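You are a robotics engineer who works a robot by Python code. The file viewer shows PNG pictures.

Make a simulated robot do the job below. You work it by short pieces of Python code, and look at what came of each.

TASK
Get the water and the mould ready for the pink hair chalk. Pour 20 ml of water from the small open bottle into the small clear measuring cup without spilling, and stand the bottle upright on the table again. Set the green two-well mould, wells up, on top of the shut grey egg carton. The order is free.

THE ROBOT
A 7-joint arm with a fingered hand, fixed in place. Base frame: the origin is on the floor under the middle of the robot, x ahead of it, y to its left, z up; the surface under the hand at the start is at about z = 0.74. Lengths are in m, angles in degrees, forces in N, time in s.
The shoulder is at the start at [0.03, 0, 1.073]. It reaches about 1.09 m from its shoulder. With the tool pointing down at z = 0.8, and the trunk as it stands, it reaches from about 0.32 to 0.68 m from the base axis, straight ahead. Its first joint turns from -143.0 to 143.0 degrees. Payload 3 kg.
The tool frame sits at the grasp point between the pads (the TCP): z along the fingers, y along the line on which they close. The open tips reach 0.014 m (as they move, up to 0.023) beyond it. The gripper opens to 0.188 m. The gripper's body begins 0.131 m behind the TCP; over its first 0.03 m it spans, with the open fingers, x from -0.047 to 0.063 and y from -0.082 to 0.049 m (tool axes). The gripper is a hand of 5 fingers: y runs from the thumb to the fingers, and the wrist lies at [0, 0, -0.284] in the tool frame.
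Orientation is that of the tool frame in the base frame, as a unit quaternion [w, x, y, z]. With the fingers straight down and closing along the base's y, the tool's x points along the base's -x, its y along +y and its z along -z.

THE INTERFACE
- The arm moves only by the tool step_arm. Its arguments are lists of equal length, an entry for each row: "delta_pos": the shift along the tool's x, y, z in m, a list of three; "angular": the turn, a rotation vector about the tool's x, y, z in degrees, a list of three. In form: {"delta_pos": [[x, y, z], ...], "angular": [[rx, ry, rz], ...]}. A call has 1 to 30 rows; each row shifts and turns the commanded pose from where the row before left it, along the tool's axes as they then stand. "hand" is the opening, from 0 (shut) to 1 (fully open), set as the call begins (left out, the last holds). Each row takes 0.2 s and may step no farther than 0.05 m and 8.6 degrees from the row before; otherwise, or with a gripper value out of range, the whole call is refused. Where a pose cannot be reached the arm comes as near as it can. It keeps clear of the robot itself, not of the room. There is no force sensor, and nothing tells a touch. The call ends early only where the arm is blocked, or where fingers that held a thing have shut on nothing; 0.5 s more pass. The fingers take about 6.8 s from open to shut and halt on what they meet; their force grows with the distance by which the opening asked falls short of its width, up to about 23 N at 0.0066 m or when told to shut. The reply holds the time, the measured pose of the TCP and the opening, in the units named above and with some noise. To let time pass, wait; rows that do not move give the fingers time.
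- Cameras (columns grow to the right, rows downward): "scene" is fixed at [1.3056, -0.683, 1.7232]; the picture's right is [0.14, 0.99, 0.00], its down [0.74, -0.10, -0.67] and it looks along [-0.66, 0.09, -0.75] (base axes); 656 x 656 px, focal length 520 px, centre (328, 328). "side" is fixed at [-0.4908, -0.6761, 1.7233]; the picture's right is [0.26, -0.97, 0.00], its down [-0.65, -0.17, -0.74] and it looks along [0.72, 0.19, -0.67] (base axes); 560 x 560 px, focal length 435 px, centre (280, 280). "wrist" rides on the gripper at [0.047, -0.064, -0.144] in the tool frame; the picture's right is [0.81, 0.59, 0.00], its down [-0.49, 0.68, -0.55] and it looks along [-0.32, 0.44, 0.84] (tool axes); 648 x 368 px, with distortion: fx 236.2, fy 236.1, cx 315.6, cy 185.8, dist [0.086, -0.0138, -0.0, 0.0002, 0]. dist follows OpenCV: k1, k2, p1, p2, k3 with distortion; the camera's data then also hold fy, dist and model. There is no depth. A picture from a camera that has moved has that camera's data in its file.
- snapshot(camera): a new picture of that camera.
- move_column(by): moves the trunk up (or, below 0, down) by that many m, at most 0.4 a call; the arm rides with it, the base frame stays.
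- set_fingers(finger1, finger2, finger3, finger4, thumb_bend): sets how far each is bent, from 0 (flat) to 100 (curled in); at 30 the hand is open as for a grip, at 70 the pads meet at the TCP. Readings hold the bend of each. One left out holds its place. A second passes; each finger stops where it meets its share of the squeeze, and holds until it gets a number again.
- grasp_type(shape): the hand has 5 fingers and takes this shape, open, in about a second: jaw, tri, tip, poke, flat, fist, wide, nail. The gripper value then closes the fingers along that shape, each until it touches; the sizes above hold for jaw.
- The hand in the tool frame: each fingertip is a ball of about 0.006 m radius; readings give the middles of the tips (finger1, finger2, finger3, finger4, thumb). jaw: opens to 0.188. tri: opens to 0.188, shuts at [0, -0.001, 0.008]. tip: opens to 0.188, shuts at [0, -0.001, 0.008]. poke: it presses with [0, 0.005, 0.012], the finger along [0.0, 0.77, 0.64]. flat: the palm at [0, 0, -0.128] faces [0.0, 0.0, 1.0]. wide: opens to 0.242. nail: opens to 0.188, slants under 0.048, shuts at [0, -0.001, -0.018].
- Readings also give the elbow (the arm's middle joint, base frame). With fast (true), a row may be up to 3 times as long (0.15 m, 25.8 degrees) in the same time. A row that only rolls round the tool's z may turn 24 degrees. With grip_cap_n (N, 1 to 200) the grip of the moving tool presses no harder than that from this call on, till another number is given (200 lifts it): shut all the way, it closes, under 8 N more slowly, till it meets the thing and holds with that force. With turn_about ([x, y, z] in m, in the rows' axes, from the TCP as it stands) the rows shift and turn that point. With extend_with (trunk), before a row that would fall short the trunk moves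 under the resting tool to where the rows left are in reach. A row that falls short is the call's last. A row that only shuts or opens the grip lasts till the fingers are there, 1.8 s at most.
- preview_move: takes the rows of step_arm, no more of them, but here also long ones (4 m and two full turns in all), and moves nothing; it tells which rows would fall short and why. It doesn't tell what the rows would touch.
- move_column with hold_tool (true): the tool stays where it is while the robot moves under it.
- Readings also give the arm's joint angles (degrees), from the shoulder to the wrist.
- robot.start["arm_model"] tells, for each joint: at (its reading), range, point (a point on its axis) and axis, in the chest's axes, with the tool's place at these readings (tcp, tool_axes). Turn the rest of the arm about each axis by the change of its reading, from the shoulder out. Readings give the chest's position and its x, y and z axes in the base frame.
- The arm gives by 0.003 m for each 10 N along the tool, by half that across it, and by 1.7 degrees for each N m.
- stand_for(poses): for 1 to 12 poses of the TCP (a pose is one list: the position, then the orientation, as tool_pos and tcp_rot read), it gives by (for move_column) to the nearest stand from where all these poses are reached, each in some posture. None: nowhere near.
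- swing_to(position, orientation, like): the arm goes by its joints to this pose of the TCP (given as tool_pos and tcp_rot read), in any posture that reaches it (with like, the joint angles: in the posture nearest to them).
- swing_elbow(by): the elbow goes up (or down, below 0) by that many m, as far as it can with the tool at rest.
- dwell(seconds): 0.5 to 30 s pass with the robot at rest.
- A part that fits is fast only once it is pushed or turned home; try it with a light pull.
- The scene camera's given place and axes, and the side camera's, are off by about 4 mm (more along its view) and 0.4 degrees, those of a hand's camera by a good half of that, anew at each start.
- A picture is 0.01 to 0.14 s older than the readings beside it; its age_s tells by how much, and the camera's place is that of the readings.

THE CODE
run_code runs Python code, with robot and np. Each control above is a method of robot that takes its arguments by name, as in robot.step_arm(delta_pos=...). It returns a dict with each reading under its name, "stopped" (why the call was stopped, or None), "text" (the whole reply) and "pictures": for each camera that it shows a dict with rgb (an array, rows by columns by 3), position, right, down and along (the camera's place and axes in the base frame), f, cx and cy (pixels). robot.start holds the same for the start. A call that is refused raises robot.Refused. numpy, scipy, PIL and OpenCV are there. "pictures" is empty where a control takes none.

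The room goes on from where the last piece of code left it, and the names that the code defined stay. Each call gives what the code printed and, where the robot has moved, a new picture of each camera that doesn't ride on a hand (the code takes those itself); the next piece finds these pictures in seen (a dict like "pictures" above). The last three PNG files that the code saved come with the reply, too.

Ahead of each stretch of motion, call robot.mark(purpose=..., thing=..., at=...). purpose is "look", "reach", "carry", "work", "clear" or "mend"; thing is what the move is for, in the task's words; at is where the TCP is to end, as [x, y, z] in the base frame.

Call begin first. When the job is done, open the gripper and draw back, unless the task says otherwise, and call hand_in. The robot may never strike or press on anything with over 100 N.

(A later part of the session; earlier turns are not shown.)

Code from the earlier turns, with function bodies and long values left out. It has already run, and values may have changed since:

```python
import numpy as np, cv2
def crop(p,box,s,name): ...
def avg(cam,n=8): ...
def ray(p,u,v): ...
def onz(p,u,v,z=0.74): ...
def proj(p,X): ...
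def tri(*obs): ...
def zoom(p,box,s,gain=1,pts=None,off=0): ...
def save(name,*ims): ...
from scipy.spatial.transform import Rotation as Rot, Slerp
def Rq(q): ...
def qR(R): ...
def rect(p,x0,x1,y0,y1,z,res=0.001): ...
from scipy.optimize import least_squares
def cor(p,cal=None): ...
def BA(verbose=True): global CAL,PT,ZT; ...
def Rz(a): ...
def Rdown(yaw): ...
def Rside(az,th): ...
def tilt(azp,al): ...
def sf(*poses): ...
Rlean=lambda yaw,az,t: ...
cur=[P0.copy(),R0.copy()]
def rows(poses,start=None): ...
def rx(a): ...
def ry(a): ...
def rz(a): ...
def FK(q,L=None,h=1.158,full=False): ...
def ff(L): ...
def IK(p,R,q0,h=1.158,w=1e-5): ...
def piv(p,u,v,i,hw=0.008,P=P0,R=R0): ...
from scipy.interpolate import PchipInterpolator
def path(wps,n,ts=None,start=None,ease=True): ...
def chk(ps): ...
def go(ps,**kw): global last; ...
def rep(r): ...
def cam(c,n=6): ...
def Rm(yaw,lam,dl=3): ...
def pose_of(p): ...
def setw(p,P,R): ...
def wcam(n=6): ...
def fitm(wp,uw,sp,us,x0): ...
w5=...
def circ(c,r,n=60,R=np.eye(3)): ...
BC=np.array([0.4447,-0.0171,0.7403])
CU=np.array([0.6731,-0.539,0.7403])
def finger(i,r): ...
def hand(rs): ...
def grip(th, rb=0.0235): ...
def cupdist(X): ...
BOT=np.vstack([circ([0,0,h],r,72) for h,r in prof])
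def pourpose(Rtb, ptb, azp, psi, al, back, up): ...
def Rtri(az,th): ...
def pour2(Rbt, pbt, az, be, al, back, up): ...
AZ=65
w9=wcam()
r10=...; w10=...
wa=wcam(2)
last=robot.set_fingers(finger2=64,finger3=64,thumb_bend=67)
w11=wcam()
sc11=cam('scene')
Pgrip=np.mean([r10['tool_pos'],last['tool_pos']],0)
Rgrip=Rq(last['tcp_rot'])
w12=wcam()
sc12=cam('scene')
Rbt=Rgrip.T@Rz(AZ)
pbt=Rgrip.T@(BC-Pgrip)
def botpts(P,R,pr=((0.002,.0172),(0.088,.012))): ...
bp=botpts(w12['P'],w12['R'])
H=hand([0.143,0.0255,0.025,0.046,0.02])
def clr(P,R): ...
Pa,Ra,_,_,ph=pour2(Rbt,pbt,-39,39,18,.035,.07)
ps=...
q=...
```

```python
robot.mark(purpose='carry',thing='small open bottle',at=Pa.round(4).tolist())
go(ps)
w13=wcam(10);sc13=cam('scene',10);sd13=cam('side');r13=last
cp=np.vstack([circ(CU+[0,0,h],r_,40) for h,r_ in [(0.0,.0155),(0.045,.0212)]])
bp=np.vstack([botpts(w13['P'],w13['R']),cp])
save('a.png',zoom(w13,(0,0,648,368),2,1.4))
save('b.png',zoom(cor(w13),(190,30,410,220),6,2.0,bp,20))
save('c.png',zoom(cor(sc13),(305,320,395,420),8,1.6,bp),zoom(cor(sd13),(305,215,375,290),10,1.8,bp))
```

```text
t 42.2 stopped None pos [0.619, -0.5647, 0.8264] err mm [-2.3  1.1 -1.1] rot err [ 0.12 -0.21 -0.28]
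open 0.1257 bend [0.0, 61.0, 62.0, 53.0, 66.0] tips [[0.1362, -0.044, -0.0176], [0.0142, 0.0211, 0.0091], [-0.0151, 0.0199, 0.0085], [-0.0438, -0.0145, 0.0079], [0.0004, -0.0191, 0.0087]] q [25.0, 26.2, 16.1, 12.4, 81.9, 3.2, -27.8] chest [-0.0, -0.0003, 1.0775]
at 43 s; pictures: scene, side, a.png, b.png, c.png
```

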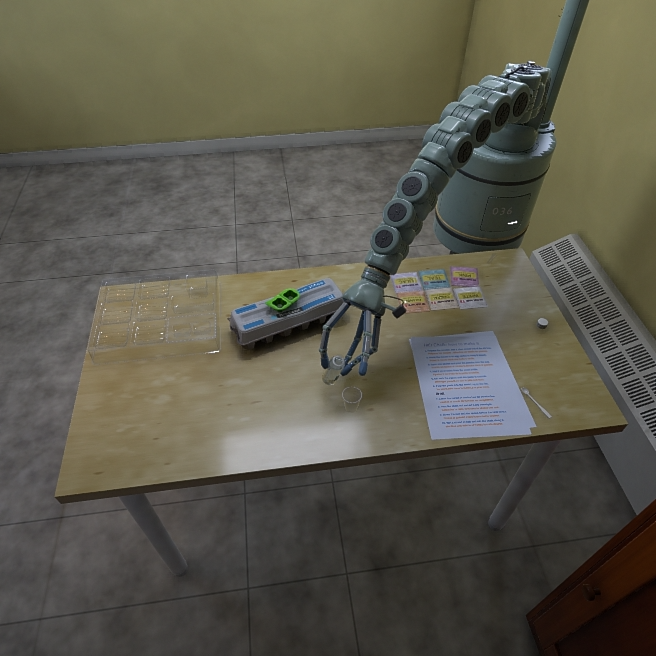

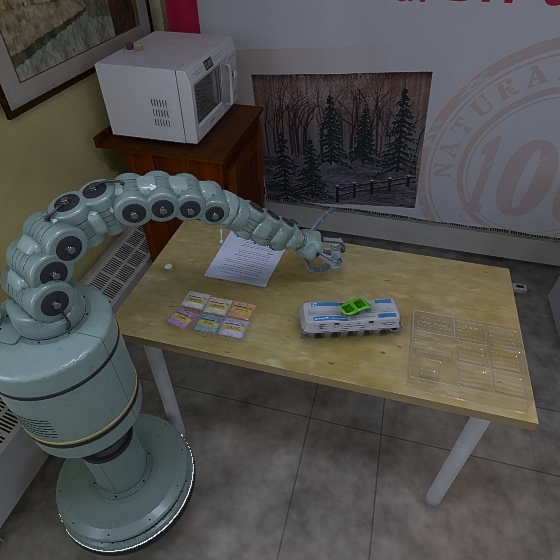

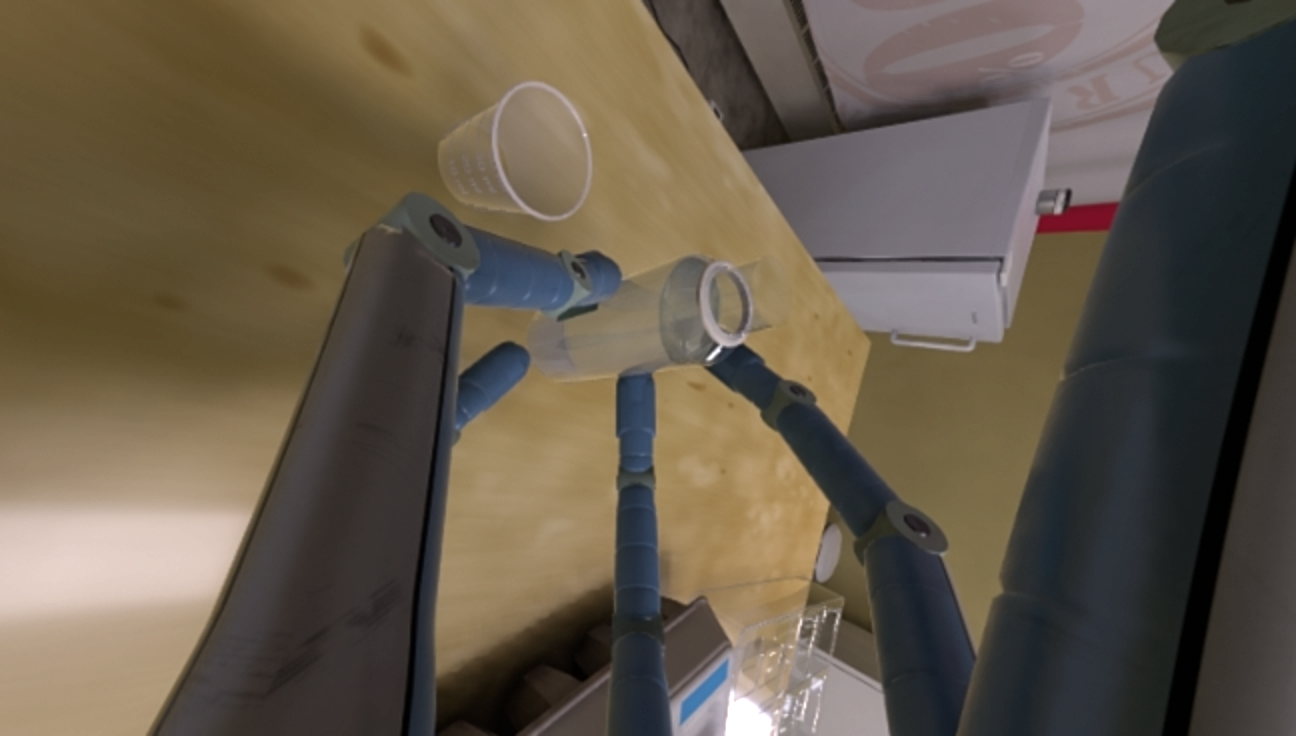

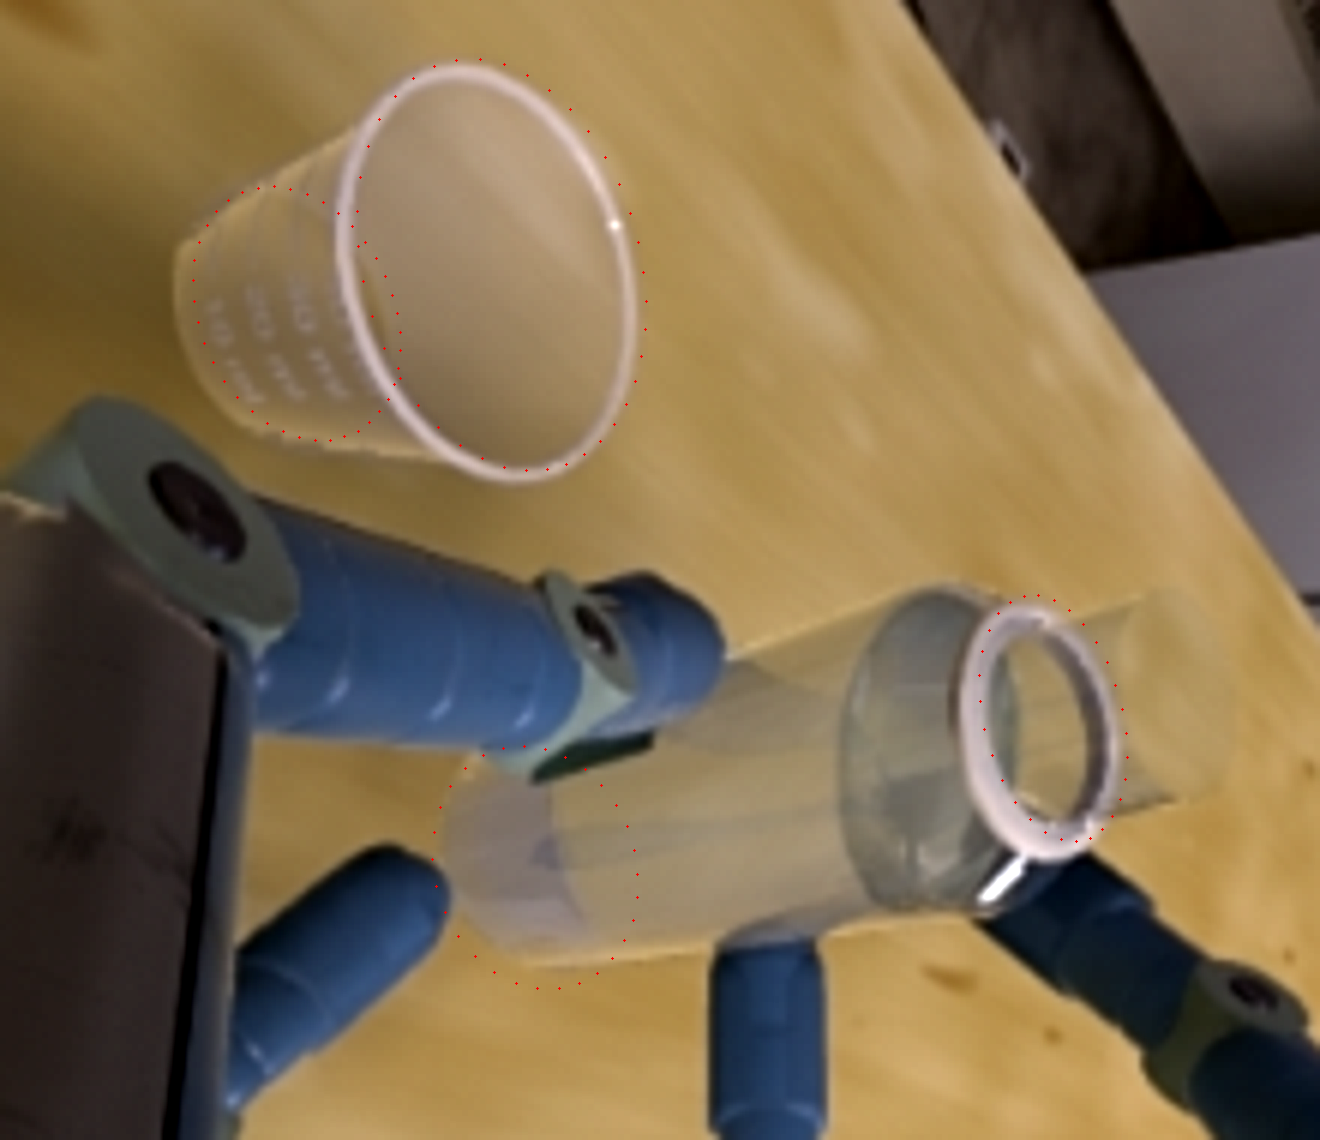

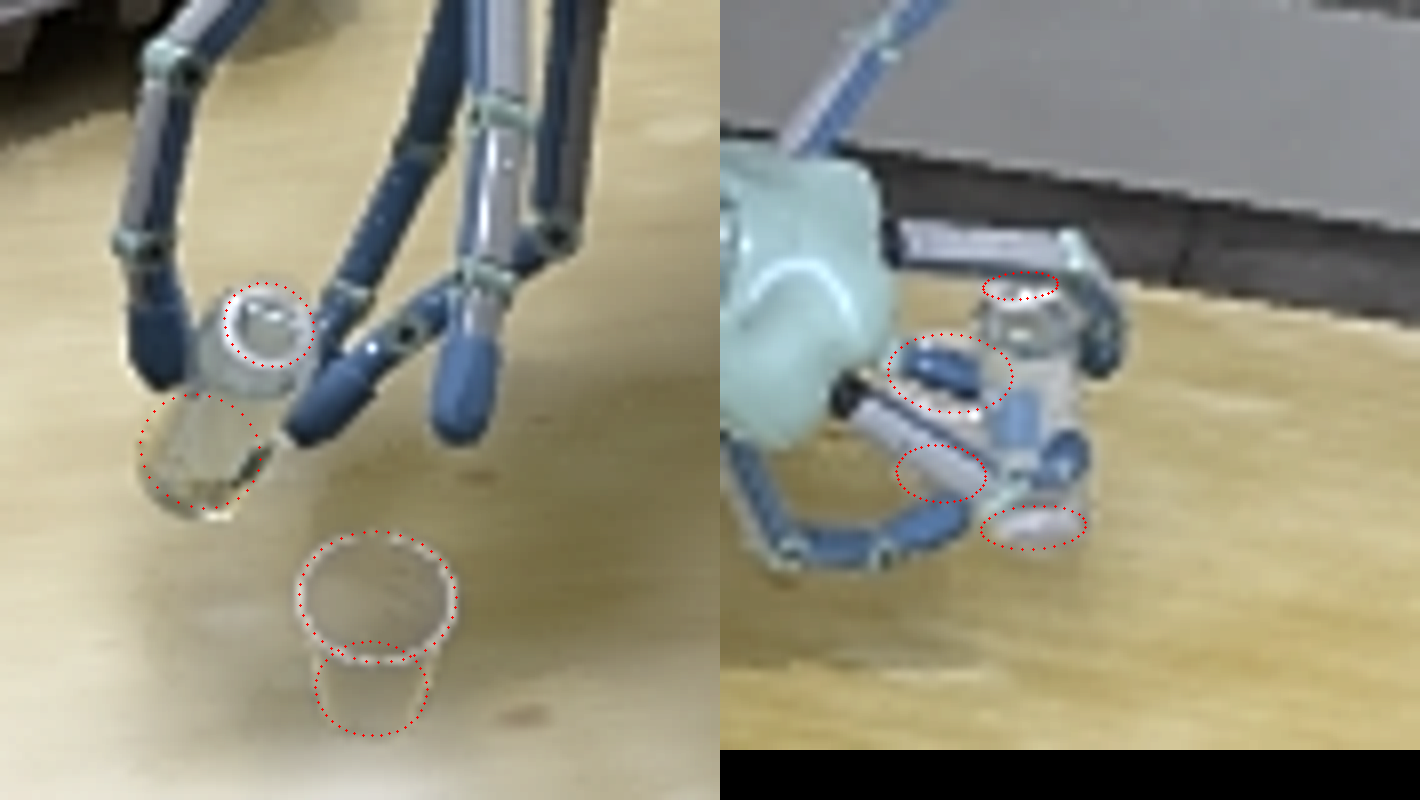

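```python
from scipy.ndimage import map_coordinates, gaussian_filter
def samp(img,uv,order=3): return map_coordinates(img,[uv[...,1]-0.5,uv[...,0]-0.5],order=order,mode='nearest')
def ridge(p,X,w=4):
    img=p['rgb'][...,2].astype(float); uv=proj(p,X); t=np.roll(uv,-1,0)-np.roll(uv,1,0); n=np.c_[t[:,1],-t[:,0]];n/=np.linalg.norm(n,axis=1)[:,None]
    s=np.arange(-w,w+.01,0.1); v=samp(gaussian_filter(img,0.6),uv[:,None]+n[:,None]*s[None,:,None]); k=v.argmax(1)
    ok=(k>2)&(k<len(s)-3)&(v.max(1)-np.maximum(v[:,0],v[:,-1])>8)
    return uv+n*s[k][:,None],n,ok
def fitcup(p,r=None,c0=None):
    p=cor(p); c=(CU+[0,0,0.045]) if c0 is None else c0; rr=r or 0.0212
    for w in (6,3,3):
        q,n,ok=ridge(p,circ(c,rr,90),w)
        if r: s=least_squares(lambda x:((proj(p,circ(x,r,90))-q)*n).sum(1)[ok],c,x_scale=.001,loss='soft_l1',f_scale=.3);c=s.x
        else: s=least_squares(lambda x:((proj(p,circ([x[0],x[1],c[2]],x[2],90))-q)*n).sum(1)[ok],[c[0],c[1],rr],x_scale=.001,loss='soft_l1',f_scale=.3);c=np.array([*s.x[:2],c[2]]);rr=s.x[2]
    print('cup rim',c.round(4),round(rr,5),ok.sum(),np.median(np.abs(s.fun)).round(2)); return c,rr
fitcup(sc13);fitcup(w13);fitcup(w5);c13,_=fitcup(w13,0.0211);fitcup(w5,0.0211)
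def unwrap(p,c,r0=0.0158,r1=0.0205,a0=40,a1=240,gain=3,off=40):
    hs=np.arange(0.048,-0.003,-0.0001);an=np.radians(np.arange(a0,a1,0.25));A,Hh=np.meshgrid(an,hs);r=r0+(r1-r0)*Hh/0.045
    X=np.stack([c[0]+r*np.cos(A),c[1]+r*np.sin(A),c[2]-0.045+Hh],-1)
    uv=proj(cor(p),X.reshape(-1,3)).reshape(*A.shape,2)
    im=np.stack([samp(p['rgb'][...,k].astype(float),uv) for k in range(3)],-1); raw=im.copy()
    im=np.ascontiguousarray(np.clip((im-off)*gain,0,255).astype(np.uint8))
    for h in range(0,46,5):
        y=int(round((48-h)*10)); cv2.line(im,(0,y),(25,y),(255,0,0),1);cv2.putText(im,str(h),(28,y+4),0,0.45,(255,255,255),1)
    return im,raw
im,raw13=unwrap(w13,c13,gain=3.2,off=25);save('a.png',im)
save('b.png',zoom(w12,(255,115,395,200),5,2.2),zoom(w13,(255,115,395,200),5,2.2))
save('c.png',zoom(cor(w13),(210,35,305,118),12,2.8,np.vstack([circ(c13,.0211,60),circ(c13-[0,0,.045],.0158,40)]),20))
```

```text
cup rim [ 0.6737 -0.5395  0.7853] 0.02062 83 0.1
cup rim [ 0.671  -0.5376  0.7853] 0.02064 90 0.09
cup rim [ 0.6739 -0.5387  0.7853] 0.0206 60 0.1
cup rim [ 0.6728 -0.5396  0.7821] 0.0211 90 0.09
cup rim [ 0.6829 -0.5365  0.7807] 0.0211 60 0.08
at 43 s; pictures: a.png, b.png, c.png
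```

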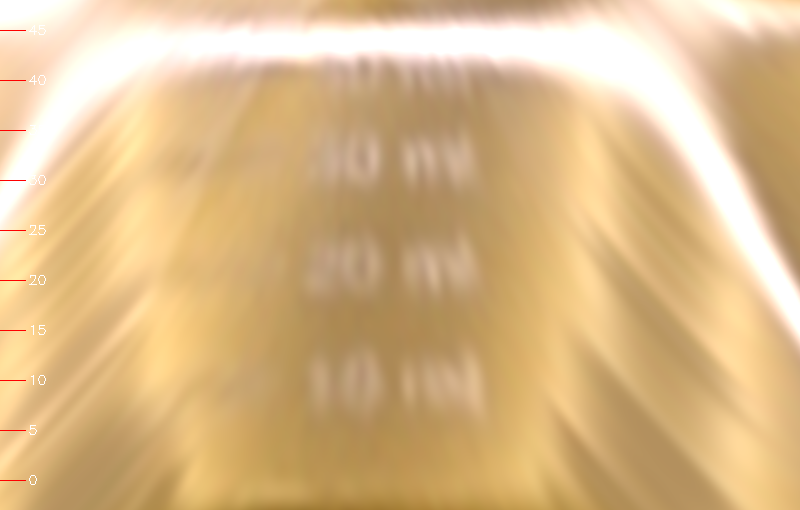

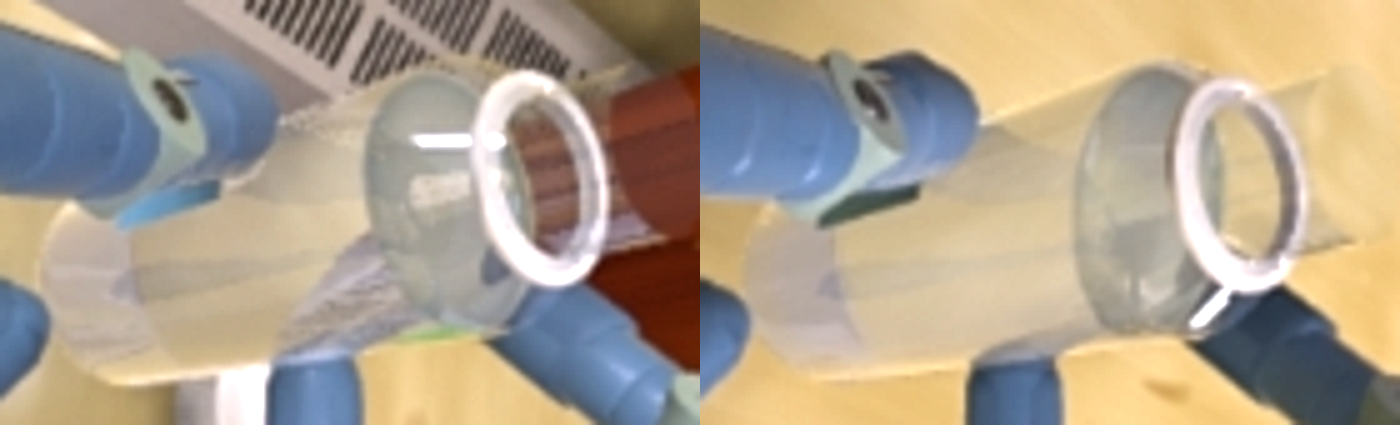

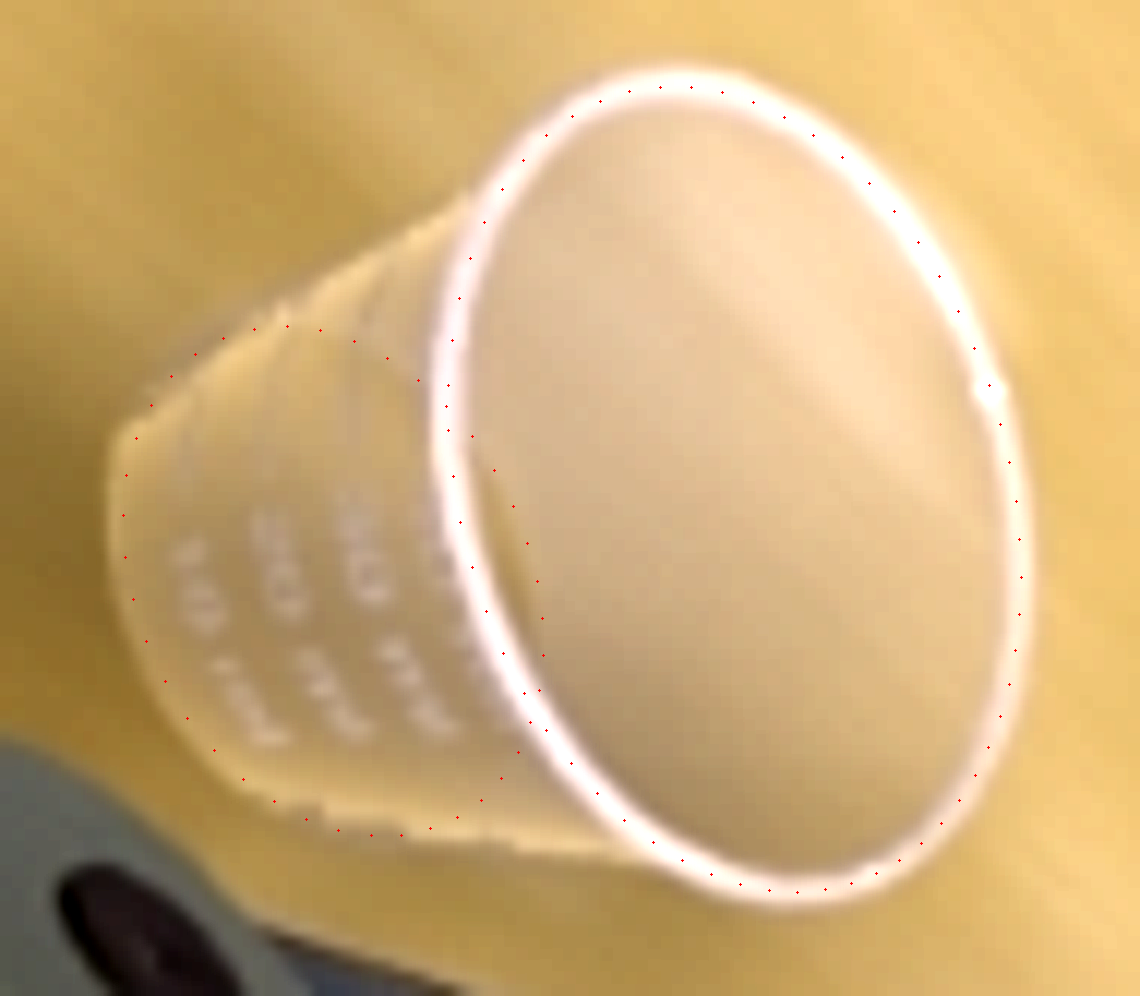

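```python
CU=np.array([0.6738,-0.5391,0.7403]);RC=0.02062
def fixw(p):
    c,_=fitcup(p,RC); d=CU+[0,0,0.045]-c; setw(p,p['P']+d,p['R']); print('pose by cup',p['P'].round(4),'shift mm',(d*1000).round(1)); return p
fixw(w13)
def fitrim(p,c,Rb,r=None):
    pc=cor(p);rr=r or 0.0112
    for w in (4,3,3):
        q,n,ok=ridge(pc,circ(c,rr,60,Rb),w)
        if r: s=least_squares(lambda x:((proj(pc,circ(x,r,60,Rb))-q)*n).sum(1)[ok],c,x_scale=.001,loss='soft_l1',f_scale=.5);c=s.x
        else: s=least_squares(lambda x:((proj(pc,circ([x[0],x[1],c[2]],x[2],60,Rb))-q)*n).sum(1)[ok],[c[0],c[1],rr],x_scale=.001,loss='soft_l1',f_scale=.5);c=np.array([*s.x[:2],c[2]]);rr=s.x[2]
    return c,rr
print(fitrim(w10,BC+[0,0,.0875],np.eye(3)),fitrim(w9,BC+[0,0,.0875],np.eye(3)))
P,R=w13['P'],w13['R']; top0=P+R@(pbt+Rbt@[0,0,.0875]); base0=P+R@pbt
cw,_=fitrim(w13,top0,R@Rbt,0.0114);uw=proj(cor(w13),cw)[0]
top,res=tri((cor(w13),*uw),(cor(sc13),305+268/8,320+326/8),(cor(sd13),305+302/10,215+292/10));print(top0,cw,top,res)
ub=proj(cor(w13),base0)[0]+[1.3,-3.7]; us=proj(cor(sc13),np.array(r13['tool_pos'])+R@pbt)[0]+[0.3,1.2]
base,res=tri((cor(w13),*ub),(cor(sc13),*us));print(base0,base,res,np.linalg.norm(top-base))
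u=R.T@(top-base);u/=np.linalg.norm(u);ax=np.cross(Rbt[:,2],u);print('turn in hand',np.degrees(ax))
Rbt0,pbt0=Rbt.copy(),pbt.copy()
Rbt=Rot.from_rotvec(ax).as_matrix()@Rbt; pbt=R.T@(top-P)-0.0875*u;print(pbt,pbt0)
g=np.mgrid[-.017:.017:.0004,-.017:.017:.0004,.0016:.088:.0004].reshape(3,-1).T
rin=np.interp(g[:,2],[0,.071,.075,.079,.081,.088],[.0162,.0162,.0152,.012,.0100,.0100]);G=g[np.hypot(g[:,0],g[:,1])<rin];dv=0.4**3/1000
V0=(G[:,2]<0.074).sum()*dv
def Vkeep(al): a=np.radians(al); return ((G[:,2]-.088)*np.cos(a)-(G[:,0]-.01)*np.sin(a)<0).sum()*dv
print(V0,[(a,round(V0-Vkeep(a),1)) for a in range(45,90,3)])
for al,back,up in ((30,.022,.052),(40,.013,.036),(48,.009,.026),(55,.008,.021),(62,.008,.018),(70,.008,.015),(78,.008,.013),(84,.008,.012)):
    P_,R_,_,_,ph=pour2(Rbt,pbt,-39,40,al,back,up);print(al,round(ph),P_.round(3),clr(P_,R_),[np.round(v,3) for v in IK(P_,R_,np.array([30,28,10,10,60,4,10-ph]),1.0775)])
im,raw13=unwrap(w13,CU+[0,0,.045],0.0158,0.0198,gain=3.2,off=25);save('a.png',im)
bp=botpts(P,R,((0.002,.017),(0.0875,.0114)))
save('b.png',zoom(cor(w13),(255,115,395,200),6,2.0,bp),zoom(cor(sc13),(310,340,380,420),8,1.6,bp))
```

```text
cup rim [ 0.6709 -0.5375  0.7854] 0.02062 90 0.09
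pose by cup [ 0.6219 -0.5663  0.8263] shift mm [ 2.9 -1.6 -0.1]
(array([ 0.4434729 , -0.01715241,  0.8278    ]), np.float64(0.011347605671249157)) (array([ 0.44583433, -0.01597601,  0.8278    ]), np.float64(0.011379032267805305))
[ 0.63596559 -0.56543546  0.85706691] [ 0.63386988 -0.56306338  0.85809575] [ 0.6333 -0.5644  0.8566] [0.0012, 0.0005, 0.0013]
[ 0.61391233 -0.58046231  0.77373565] [ 0.6166 -0.5787  0.7763] [0.0004, 0.0004] 0.08325545027203927
turn in hand [0.76438167 2.66504752 1.21689951]
[-0.04228132 -0.00046521  0.03671613] [-0.04229311  0.00161745  0.03515365]
59.44729600000001 [(45, np.float64(-1.1)), (48, np.float64(-0.2)), (51, np.float64(0.8)), (54, np.float64(1.9)), (57, np.float64(3.2)), (60, np.float64(4.8)), (63, np.float64(6.7)), (66, np.float64(9.0)), (69, np.float64(12.0)), (72, np.float64(16.0)), (75, np.float64(21.3)), (78, np.float64(27.4)), (81, np.float64(33.8)), (84, np.float64(40.0)), (87, np.float64(45.9))]
30 39 [ 0.639 -0.575  0.816] {'tilt': 30.0, 'f': 12, 'b': np.float64(19.3), 't': 31, 'bt': 19} [array([ 33.422,  27.923,   8.731,  10.257,  53.873,   3.219, -11.646]), np.float64(0.0)]
40 52 [ 0.647 -0.574  0.805] {'tilt': 40.0, 'f': 1, 'b': np.float64(9.4), 't': 24, 'bt': 11} [array([ 32.407,  28.953,   8.877,   9.165,  48.778,   3.503, -18.458]), np.float64(0.0)]
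48 63 [ 0.651 -0.574  0.799] {'tilt': 48.0, 'f': 3, 'b': np.float64(3.8), 't': 23, 'bt': 9} [array([ 31.522,  29.63 ,   9.227,   8.343,  45.005,   3.858, -24.668]), np.float64(0.0)]
55 72 [ 0.654 -0.577  0.799] {'tilt': 55.0, 'f': 7, 'b': np.float64(2.3), 't': 27, 'bt': 11} [array([ 30.78 ,  30.095,   9.633,   7.6  ,  41.164,   4.327, -29.915]), np.float64(0.0)]
62 82 [ 0.657 -0.579  0.8  ] {'tilt': 62.0, 'f': 10, 'b': np.float64(2.5), 't': 27, 'bt': 17} [array([ 30.133,  30.501,   9.985,   6.833,  37.343,   4.877, -35.418]), np.float64(0.0)]
70 94 [ 0.661 -0.581  0.802] {'tilt': 70.0, 'f': 14, 'b': np.float64(2.4), 't': 26, 'bt': 24} [array([ 29.526,  30.949,  10.224,   5.961,  33.454,   5.504, -42.505]), np.float64(0.0)]
78 106 [ 0.666 -0.581  0.806] {'tilt': 78.0, 'f': 17, 'b': np.float64(2.8), 't': 8, 'bt': 34} [array([ 29.014,  31.342,  10.322,   5.121,  29.861,   6.124, -50.535]), np.float64(0.0)]
84 116 [ 0.671 -0.581  0.809] {'tilt': 84.0, 'f': 19, 'b': np.float64(3.5), 't': -4, 'bt': 42} [array([ 28.669,  31.607,  10.309,   4.517,  27.304,   6.578, -57.385]), np.float64(0.0)]
at 43 s; pictures: a.png, b.png
```

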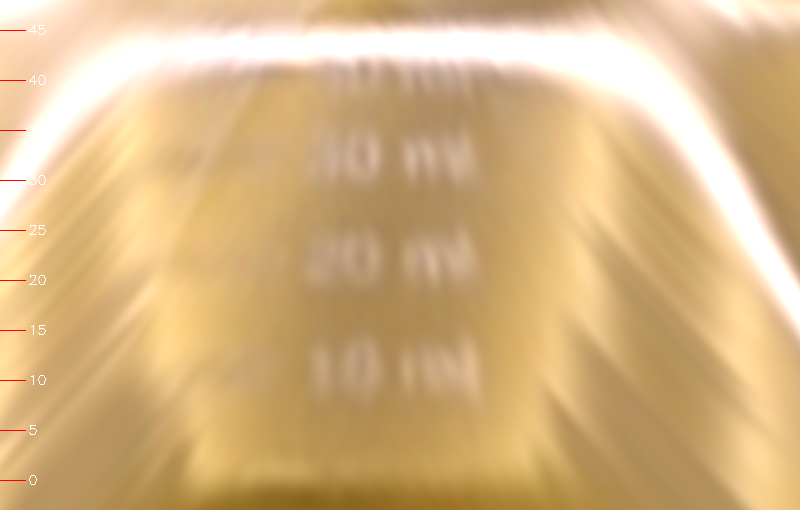

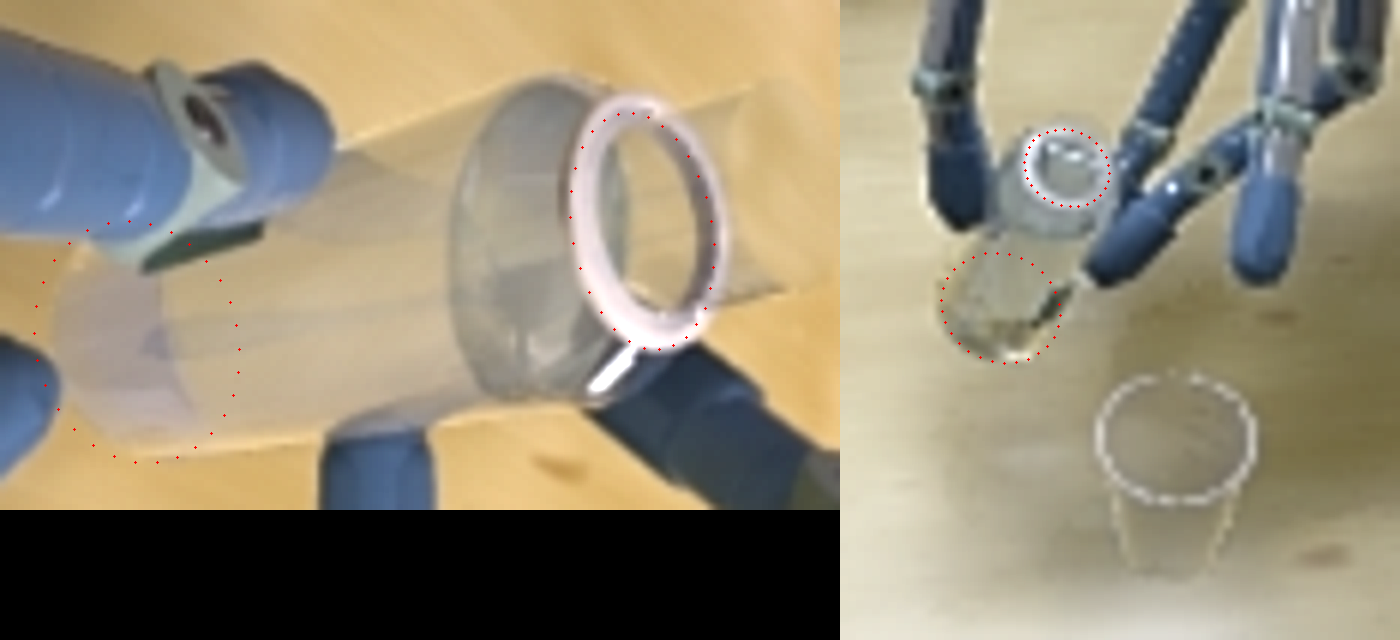

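```python
SCH=np.array([[15,.038,.072,39],[30,.026,.057,40],[42,.014,.041,41],[48,.009,.031,41],[55,.008,.025,40],[62,.008,.021,39],[70,.008,.018,38],[78,.008,.016,37],[86,.008,.016,34]])
fs=PchipInterpolator(SCH[:,0],SCH[:,1:])
def PP(al):
    b,u,be=fs(al); return pour2(Rbt,pbt,-39,be,al,b,u)[:2]
for al in (20,25,30,36,42,48,55,62,70,74,78,82): print(clr(*PP(al)))
cur[0]=w13['P'].copy();cur[1]=w13['R'].copy();print(clr(*cur))
ps=path([PP(25),PP(34),PP(42)],11)
if chk(ps) and min(clr(*p)['f'] for p in ps)>=4:
    robot.mark(purpose='work',thing='small open bottle',at=PP(74)[0].round(4).tolist())
    go(ps)
    w14=fixw(wcam(8));sc14=cam('scene',8)
    cp=np.vstack([circ(CU+[0,0,h],r_,40) for h,r_ in [(0.0,.0158),(0.045,RC)]])
    bp=np.vstack([botpts(w14['P'],w14['R'],((0.002,.017),(0.0875,.0114))),cp])
    print(clr(w14['P'],w14['R']),(w14['P']-cur[0])*1000)
    save('b.png',zoom(cor(w14),(220,30,420,210),6,2.0,bp,20))
    save('c.png',zoom(cor(sc14),(305,340,395,430),8,1.6,bp),zoom(cor(cam('side')),(305,215,375,290),10,1.8,bp))
```

```text
{'tilt': 20.0, 'f': 28, 'b': np.float64(28.1), 't': 40, 'bt': 30}
{'tilt': 25.0, 'f': 23, 'b': np.float64(27.3), 't': 38, 'bt': 27}
{'tilt': 30.0, 'f': 18, 'b': np.float64(25.2), 't': 36, 'bt': 24}
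{'tilt': 36.0, 'f': 12, 'b': np.float64(20.7), 't': 34, 'bt': 21}
{'tilt': 42.0, 'f': 6, 'b': np.float64(14.7), 't': 32, 'bt': 18}
{'tilt': 48.0, 'f': 3, 'b': np.float64(7.5), 't': 28, 'bt': 14}
{'tilt': 55.0, 'f': 6, 'b': np.float64(5.6), 't': 31, 'bt': 15}
{'tilt': 62.0, 'f': 10, 'b': np.float64(5.0), 't': 29, 'bt': 20}
{'tilt': 70.0, 'f': 13, 'b': np.float64(5.2), 't': 29, 'bt': 27}
{'tilt': 74.0, 'f': 15, 'b': np.float64(5.2), 't': 20, 'bt': 32}
{'tilt': 78.0, 'f': 16, 'b': np.float64(5.8), 't': 12, 'bt': 37}
{'tilt': 82.0, 'f': 17, 'b': np.float64(6.9), 't': 5, 'bt': 43}
{'tilt': 15.3, 'f': 30, 'b': np.float64(25.9), 't': 39, 'bt': 29}
max step 0.0046 4.32
every row is in reach
fingertips at the last pose, as now bent (base frame): [[0.741, -0.478, 0.855], [0.663, -0.59, 0.825], [0.639, -0.602, 0.811], [0.613, -0.586, 0.778], [0.648, -0.565, 0.794]]
t 45.5 stopped None pos [0.6438, -0.5745, 0.8114] err mm [-2.5  1.   0.5] rot err [ 0.04 -0.02  0.09]
open 0.1257 bend [0.0, 61.0, 62.0, 53.0, 66.0] tips [[0.1362, -0.044, -0.0176], [0.0142, 0.0211, 0.0091], [-0.0151, 0.0199, 0.0085], [-0.0438, -0.0145, 0.0079], [0.0004, -0.0191, 0.0087]] q [37.0, 28.4, 5.8, 9.4, 38.3, 3.6, -10.0] chest [-0.0004, -0.0005, 1.0775]
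cup rim [ 0.6713 -0.5379  0.7862] 0.02062 90 0.1
pose by cup [ 0.6463 -0.5757  0.8105] shift mm [ 2.5 -1.2 -0.9]
{'tilt': 42.0, 'f': 6, 'b': np.float64(14.5), 't': 31, 'bt': 17} [ 0.01616016 -0.26029391 -0.42799771]
at 47 s; pictures: scene, side, b.png, c.png
```

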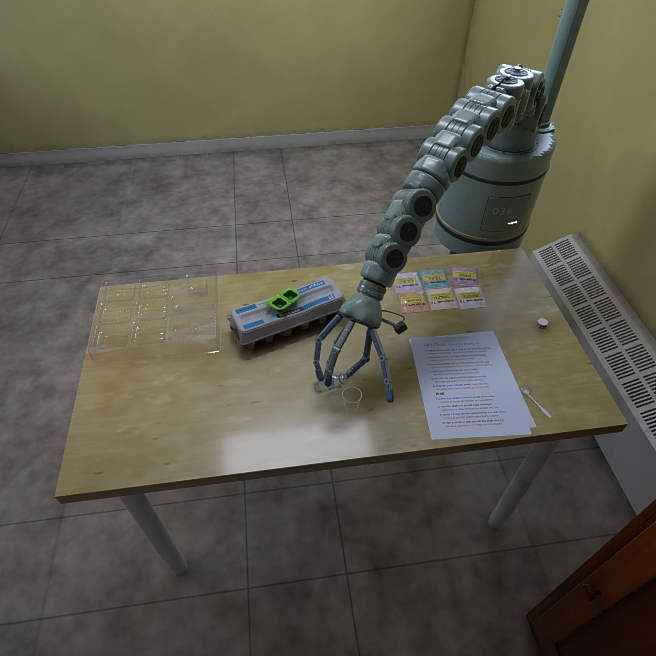

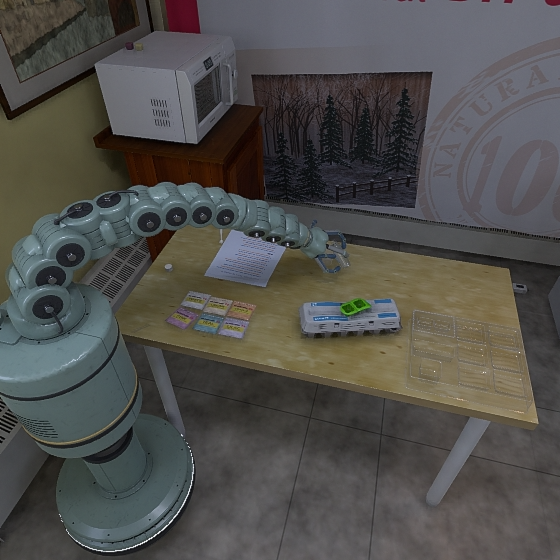

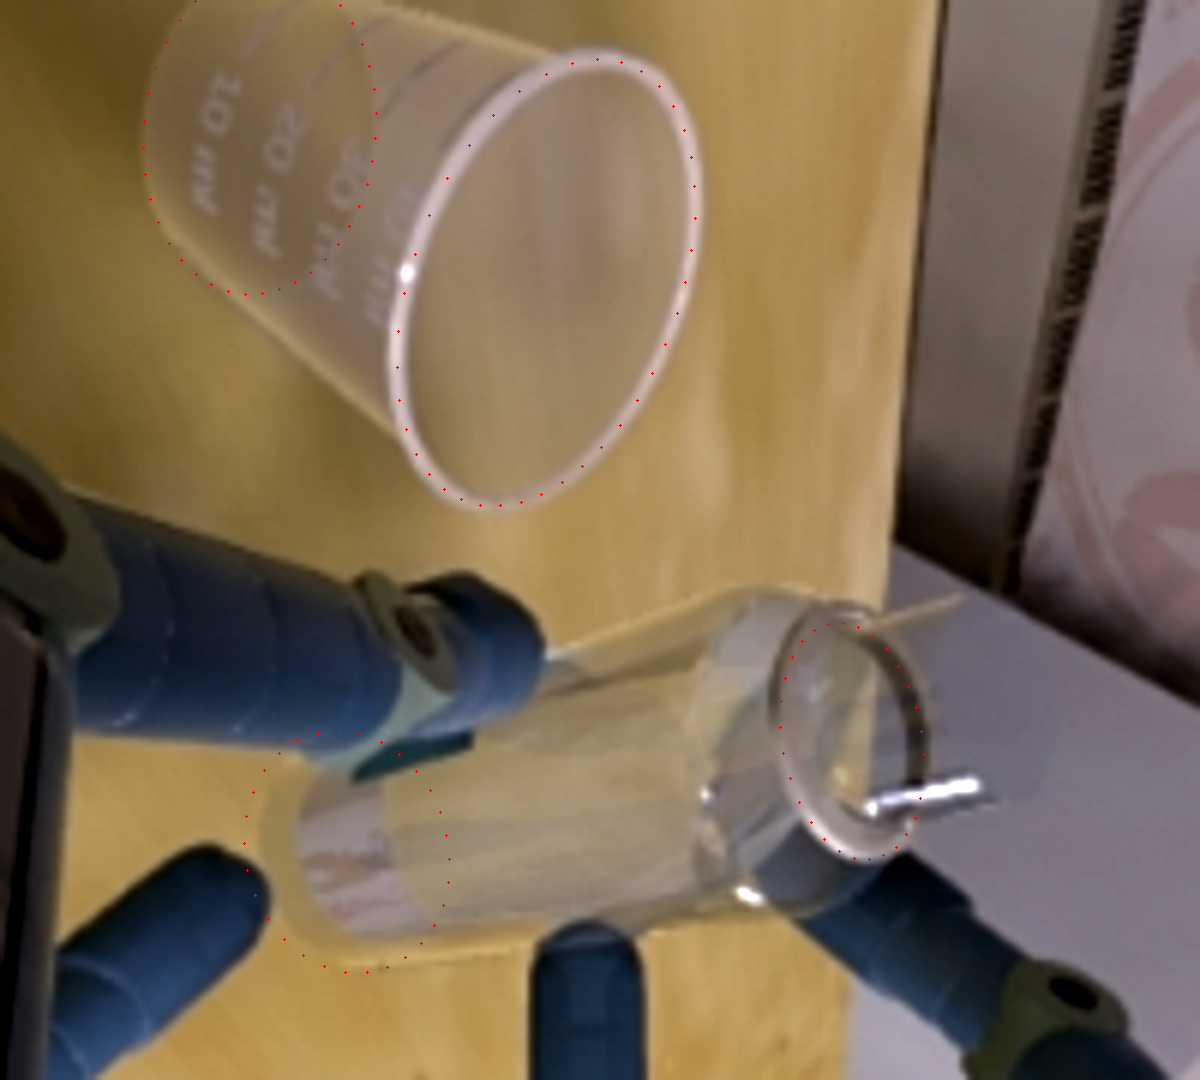

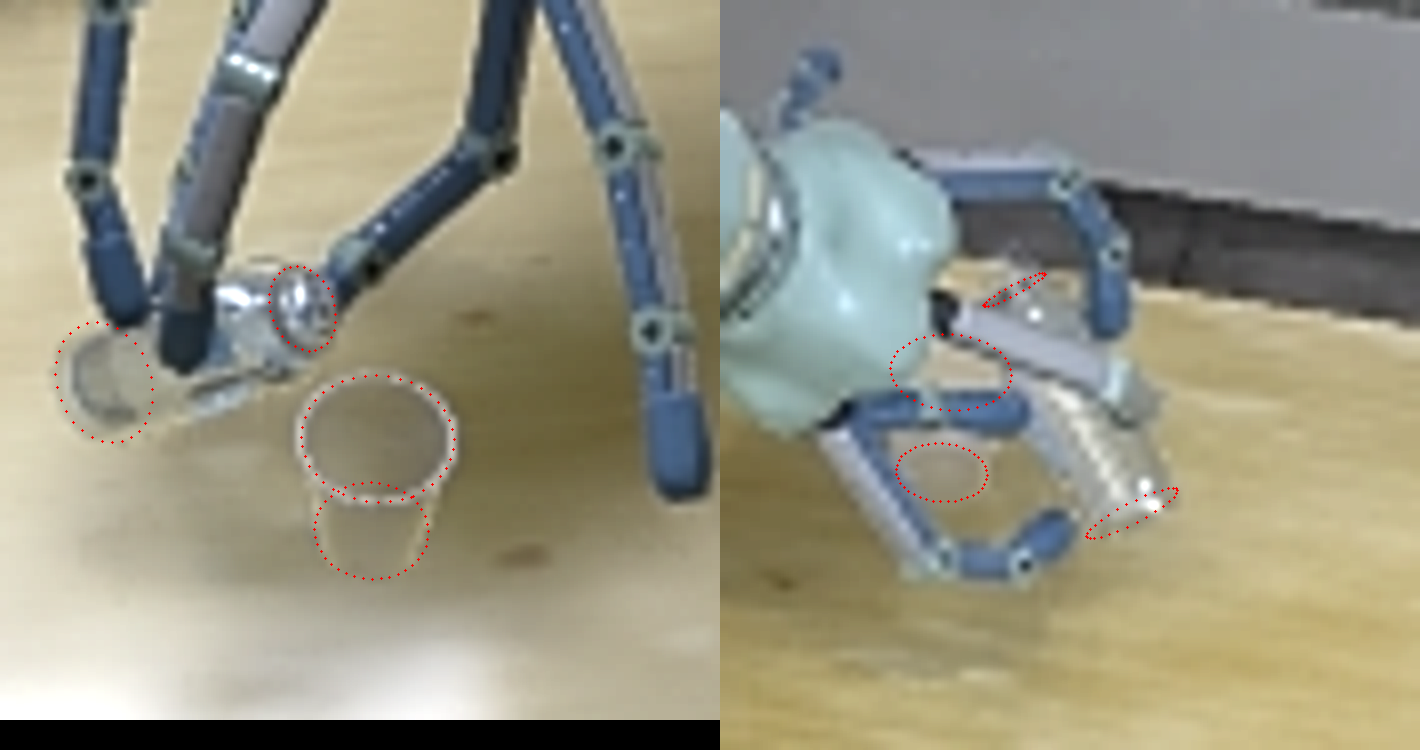

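```python
def tiltto(a0,a1,n):
    u=np.arange(1,n+1)/n; u=0.5*u+0.5*u*u*(3-2*u)
    return [PP(a) for a in a0+(a1-a0)*u]
def upright(p,s=8,gain=2.4,off=20,pts=None,size=(760,1000),c=None):
    pc=cor(p); c=CU+[0,0,0.04] if c is None else c; a,b=proj(pc,np.array([c,c+[0,0,0.01]])); up=(b-a)/np.linalg.norm(b-a); dn=-up; rt=np.array([dn[1],-dn[0]])
    M=np.array([rt,dn])*s; t=np.array(size)/2-M@a
    im=cv2.warpAffine(p['rgb'],np.c_[M,t+M@[.5,.5]-.5],size,flags=cv2.INTER_CUBIC)
    im=np.ascontiguousarray(np.clip((im.astype(float)-off)*gain,0,255).astype(np.uint8))
    if pts is not None:
        for q in proj(pc,pts)@M.T+t: cv2.circle(im,(int(q[0]),int(q[1])),1,(255,0,0),-1)
    return im
ps=tiltto(42,61,14)
if chk(ps):
    go(ps);AL=61
    wa=wcam(1);sa=cam('scene',1)
    w15=fixw(wcam(6));setw(wa,w15['P'],w15['R']);sc15=cam('scene',4)
    print(clr(w15['P'],w15['R']),(w15['P']-cur[0])*1000)
    save('a.png',upright(wa),upright(w15))
    save('c.png',zoom(sa,(305,350,385,430),8,1.6),zoom(sc15,(305,350,385,430),8,1.6))
```

```text
max step 0.002 2.23
every row is in reach
fingertips at the last pose, as now bent (base frame): [[0.722, -0.452, 0.799], [0.678, -0.584, 0.816], [0.656, -0.604, 0.811], [0.623, -0.606, 0.782], [0.652, -0.573, 0.783]]
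t 49.8 stopped None pos [0.6536, -0.5779, 0.8034] err mm [-2.8  0.7  0.6] rot err [0.16 0.02 0.23]
open 0.1257 bend [0.0, 61.0, 62.0, 53.0, 66.0] tips [[0.1362, -0.044, -0.0176], [0.0142, 0.0211, 0.0091], [-0.0151, 0.0199, 0.0085], [-0.0438, -0.0145, 0.0079], [0.0004, -0.0191, 0.0087]] q [46.5, 29.3, -1.3, 8.9, 33.8, 2.4, -27.1] chest [-0.0001, -0.0003, 1.0775]
cup rim [ 0.6713 -0.5385  0.7855] 0.02062 90 0.1
pose by cup [ 0.6561 -0.5785  0.8032] shift mm [ 2.5 -0.6 -0.2]
{'tilt': 60.9, 'f': 9, 'b': np.float64(5.4), 't': 30, 'bt': 19} [-0.28103882  0.10549677  0.37627879]
at 51 s; pictures: scene, side, a.png, c.png
```

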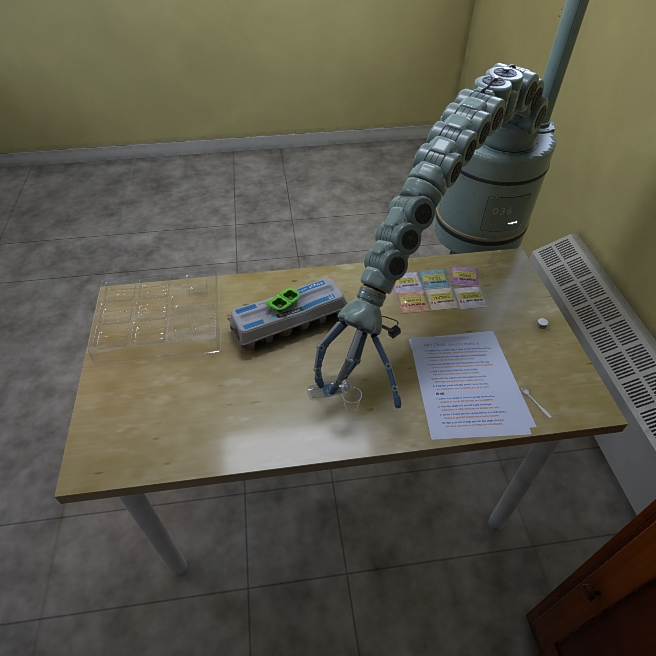

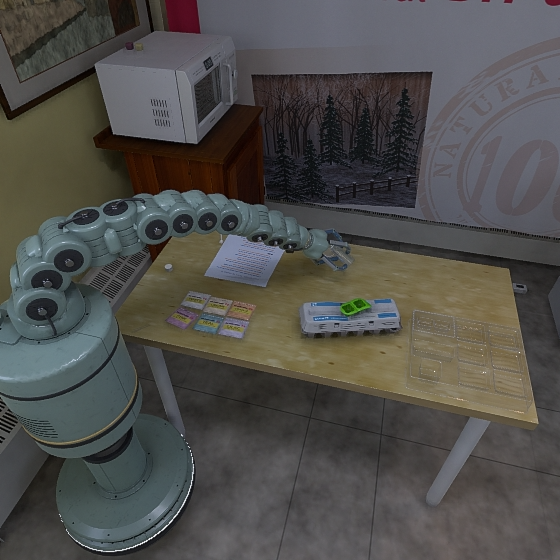

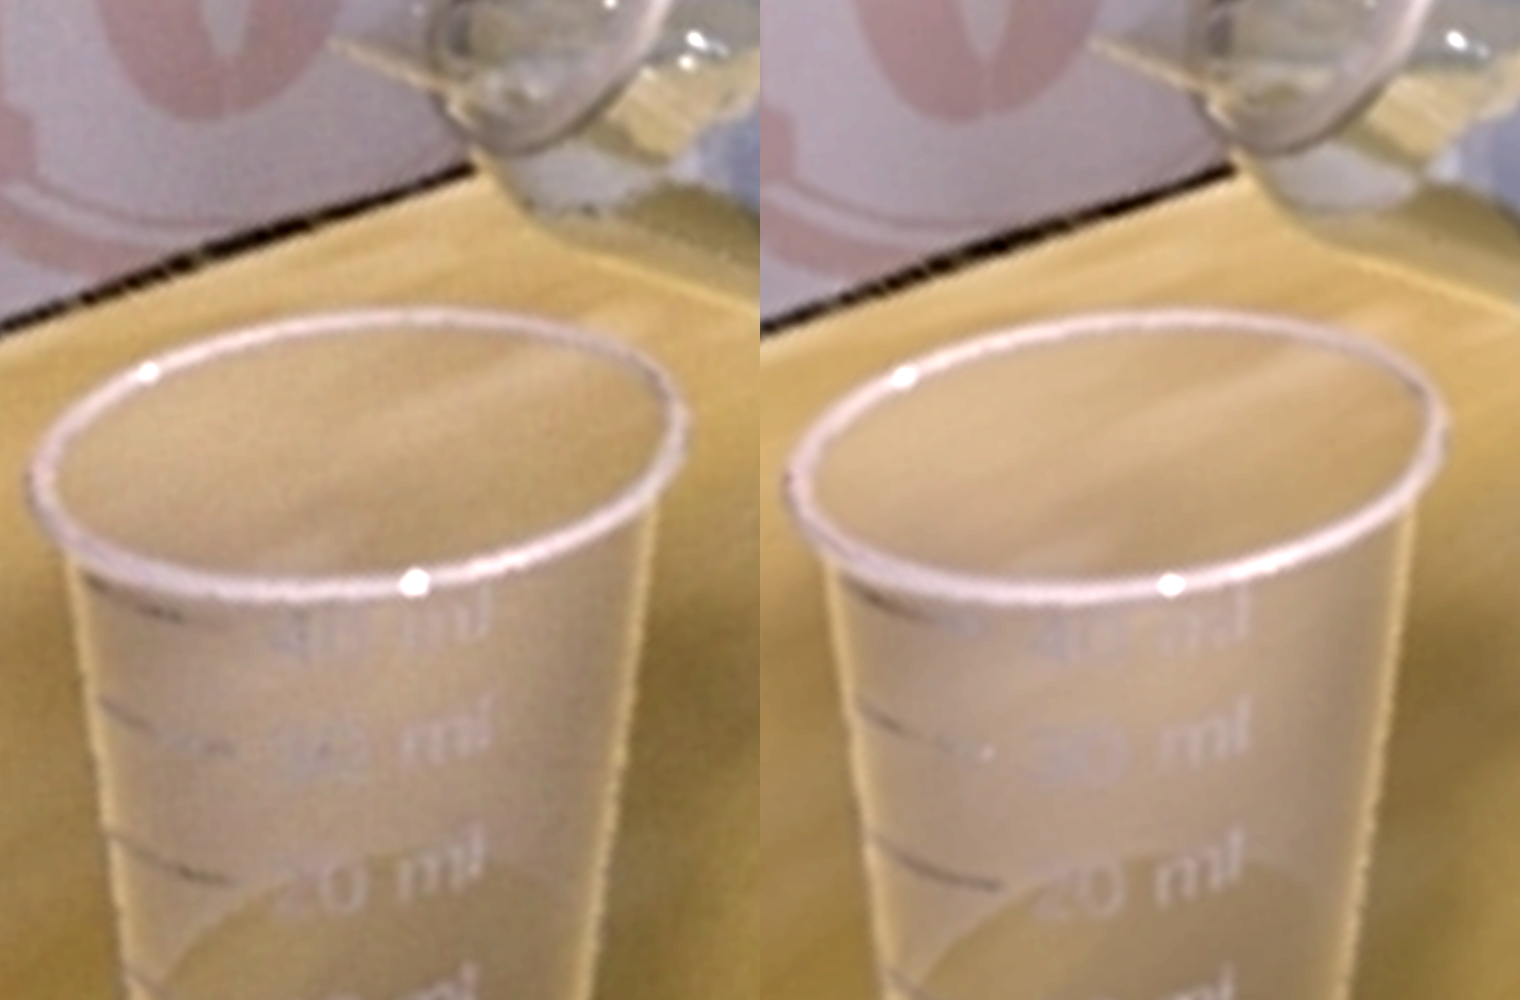

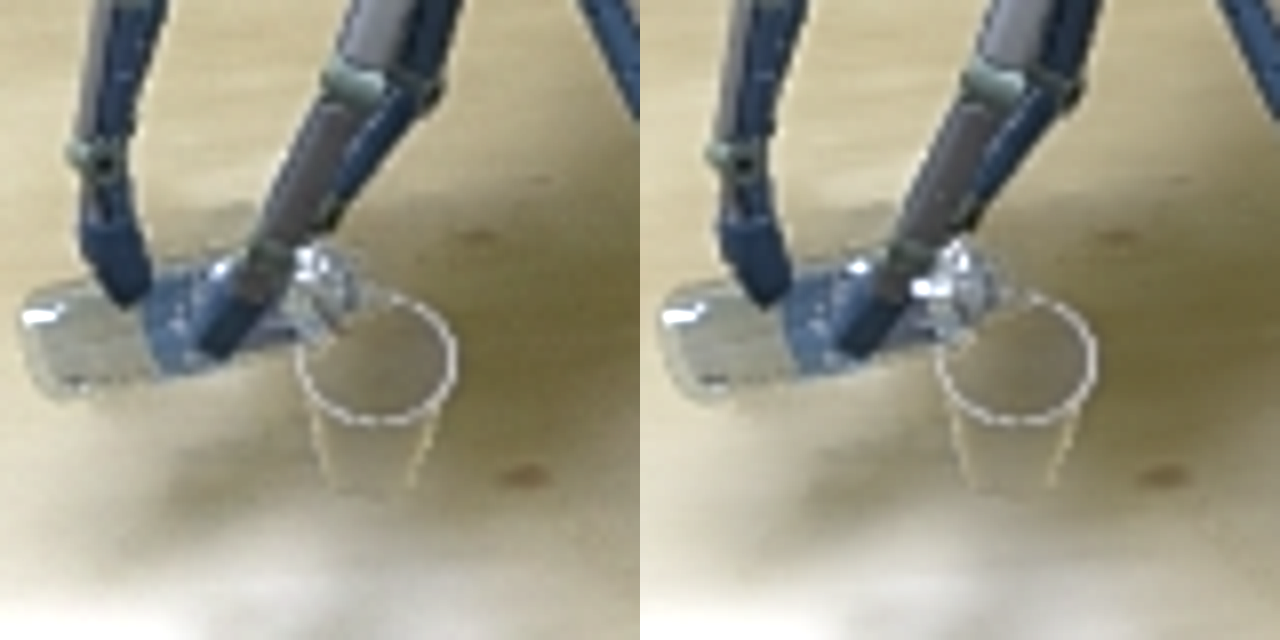

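```python
def rcup(h): return 0.0156+(0.0196-0.0156)*h/0.045
def lv(h): return circ(CU+[0,0,h],rcup(h),60)
w15b=wcam(8);setw(w15b,w15['P'],w15['R'])
save('a.png',upright(w15b,5,2.6,25,lv(0.001),(1100,1100),CU+[-0.004,-0.008,0.043]))
save('b.png',upright(w14,5,2.6,25,lv(0.001),(1100,1100),CU+[-0.004,-0.008,0.05]))
save('c.png',zoom(w15b,(0,0,648,368),2,1.5))
```

```text
at 51 s; pictures: a.png, b.png, c.png
```

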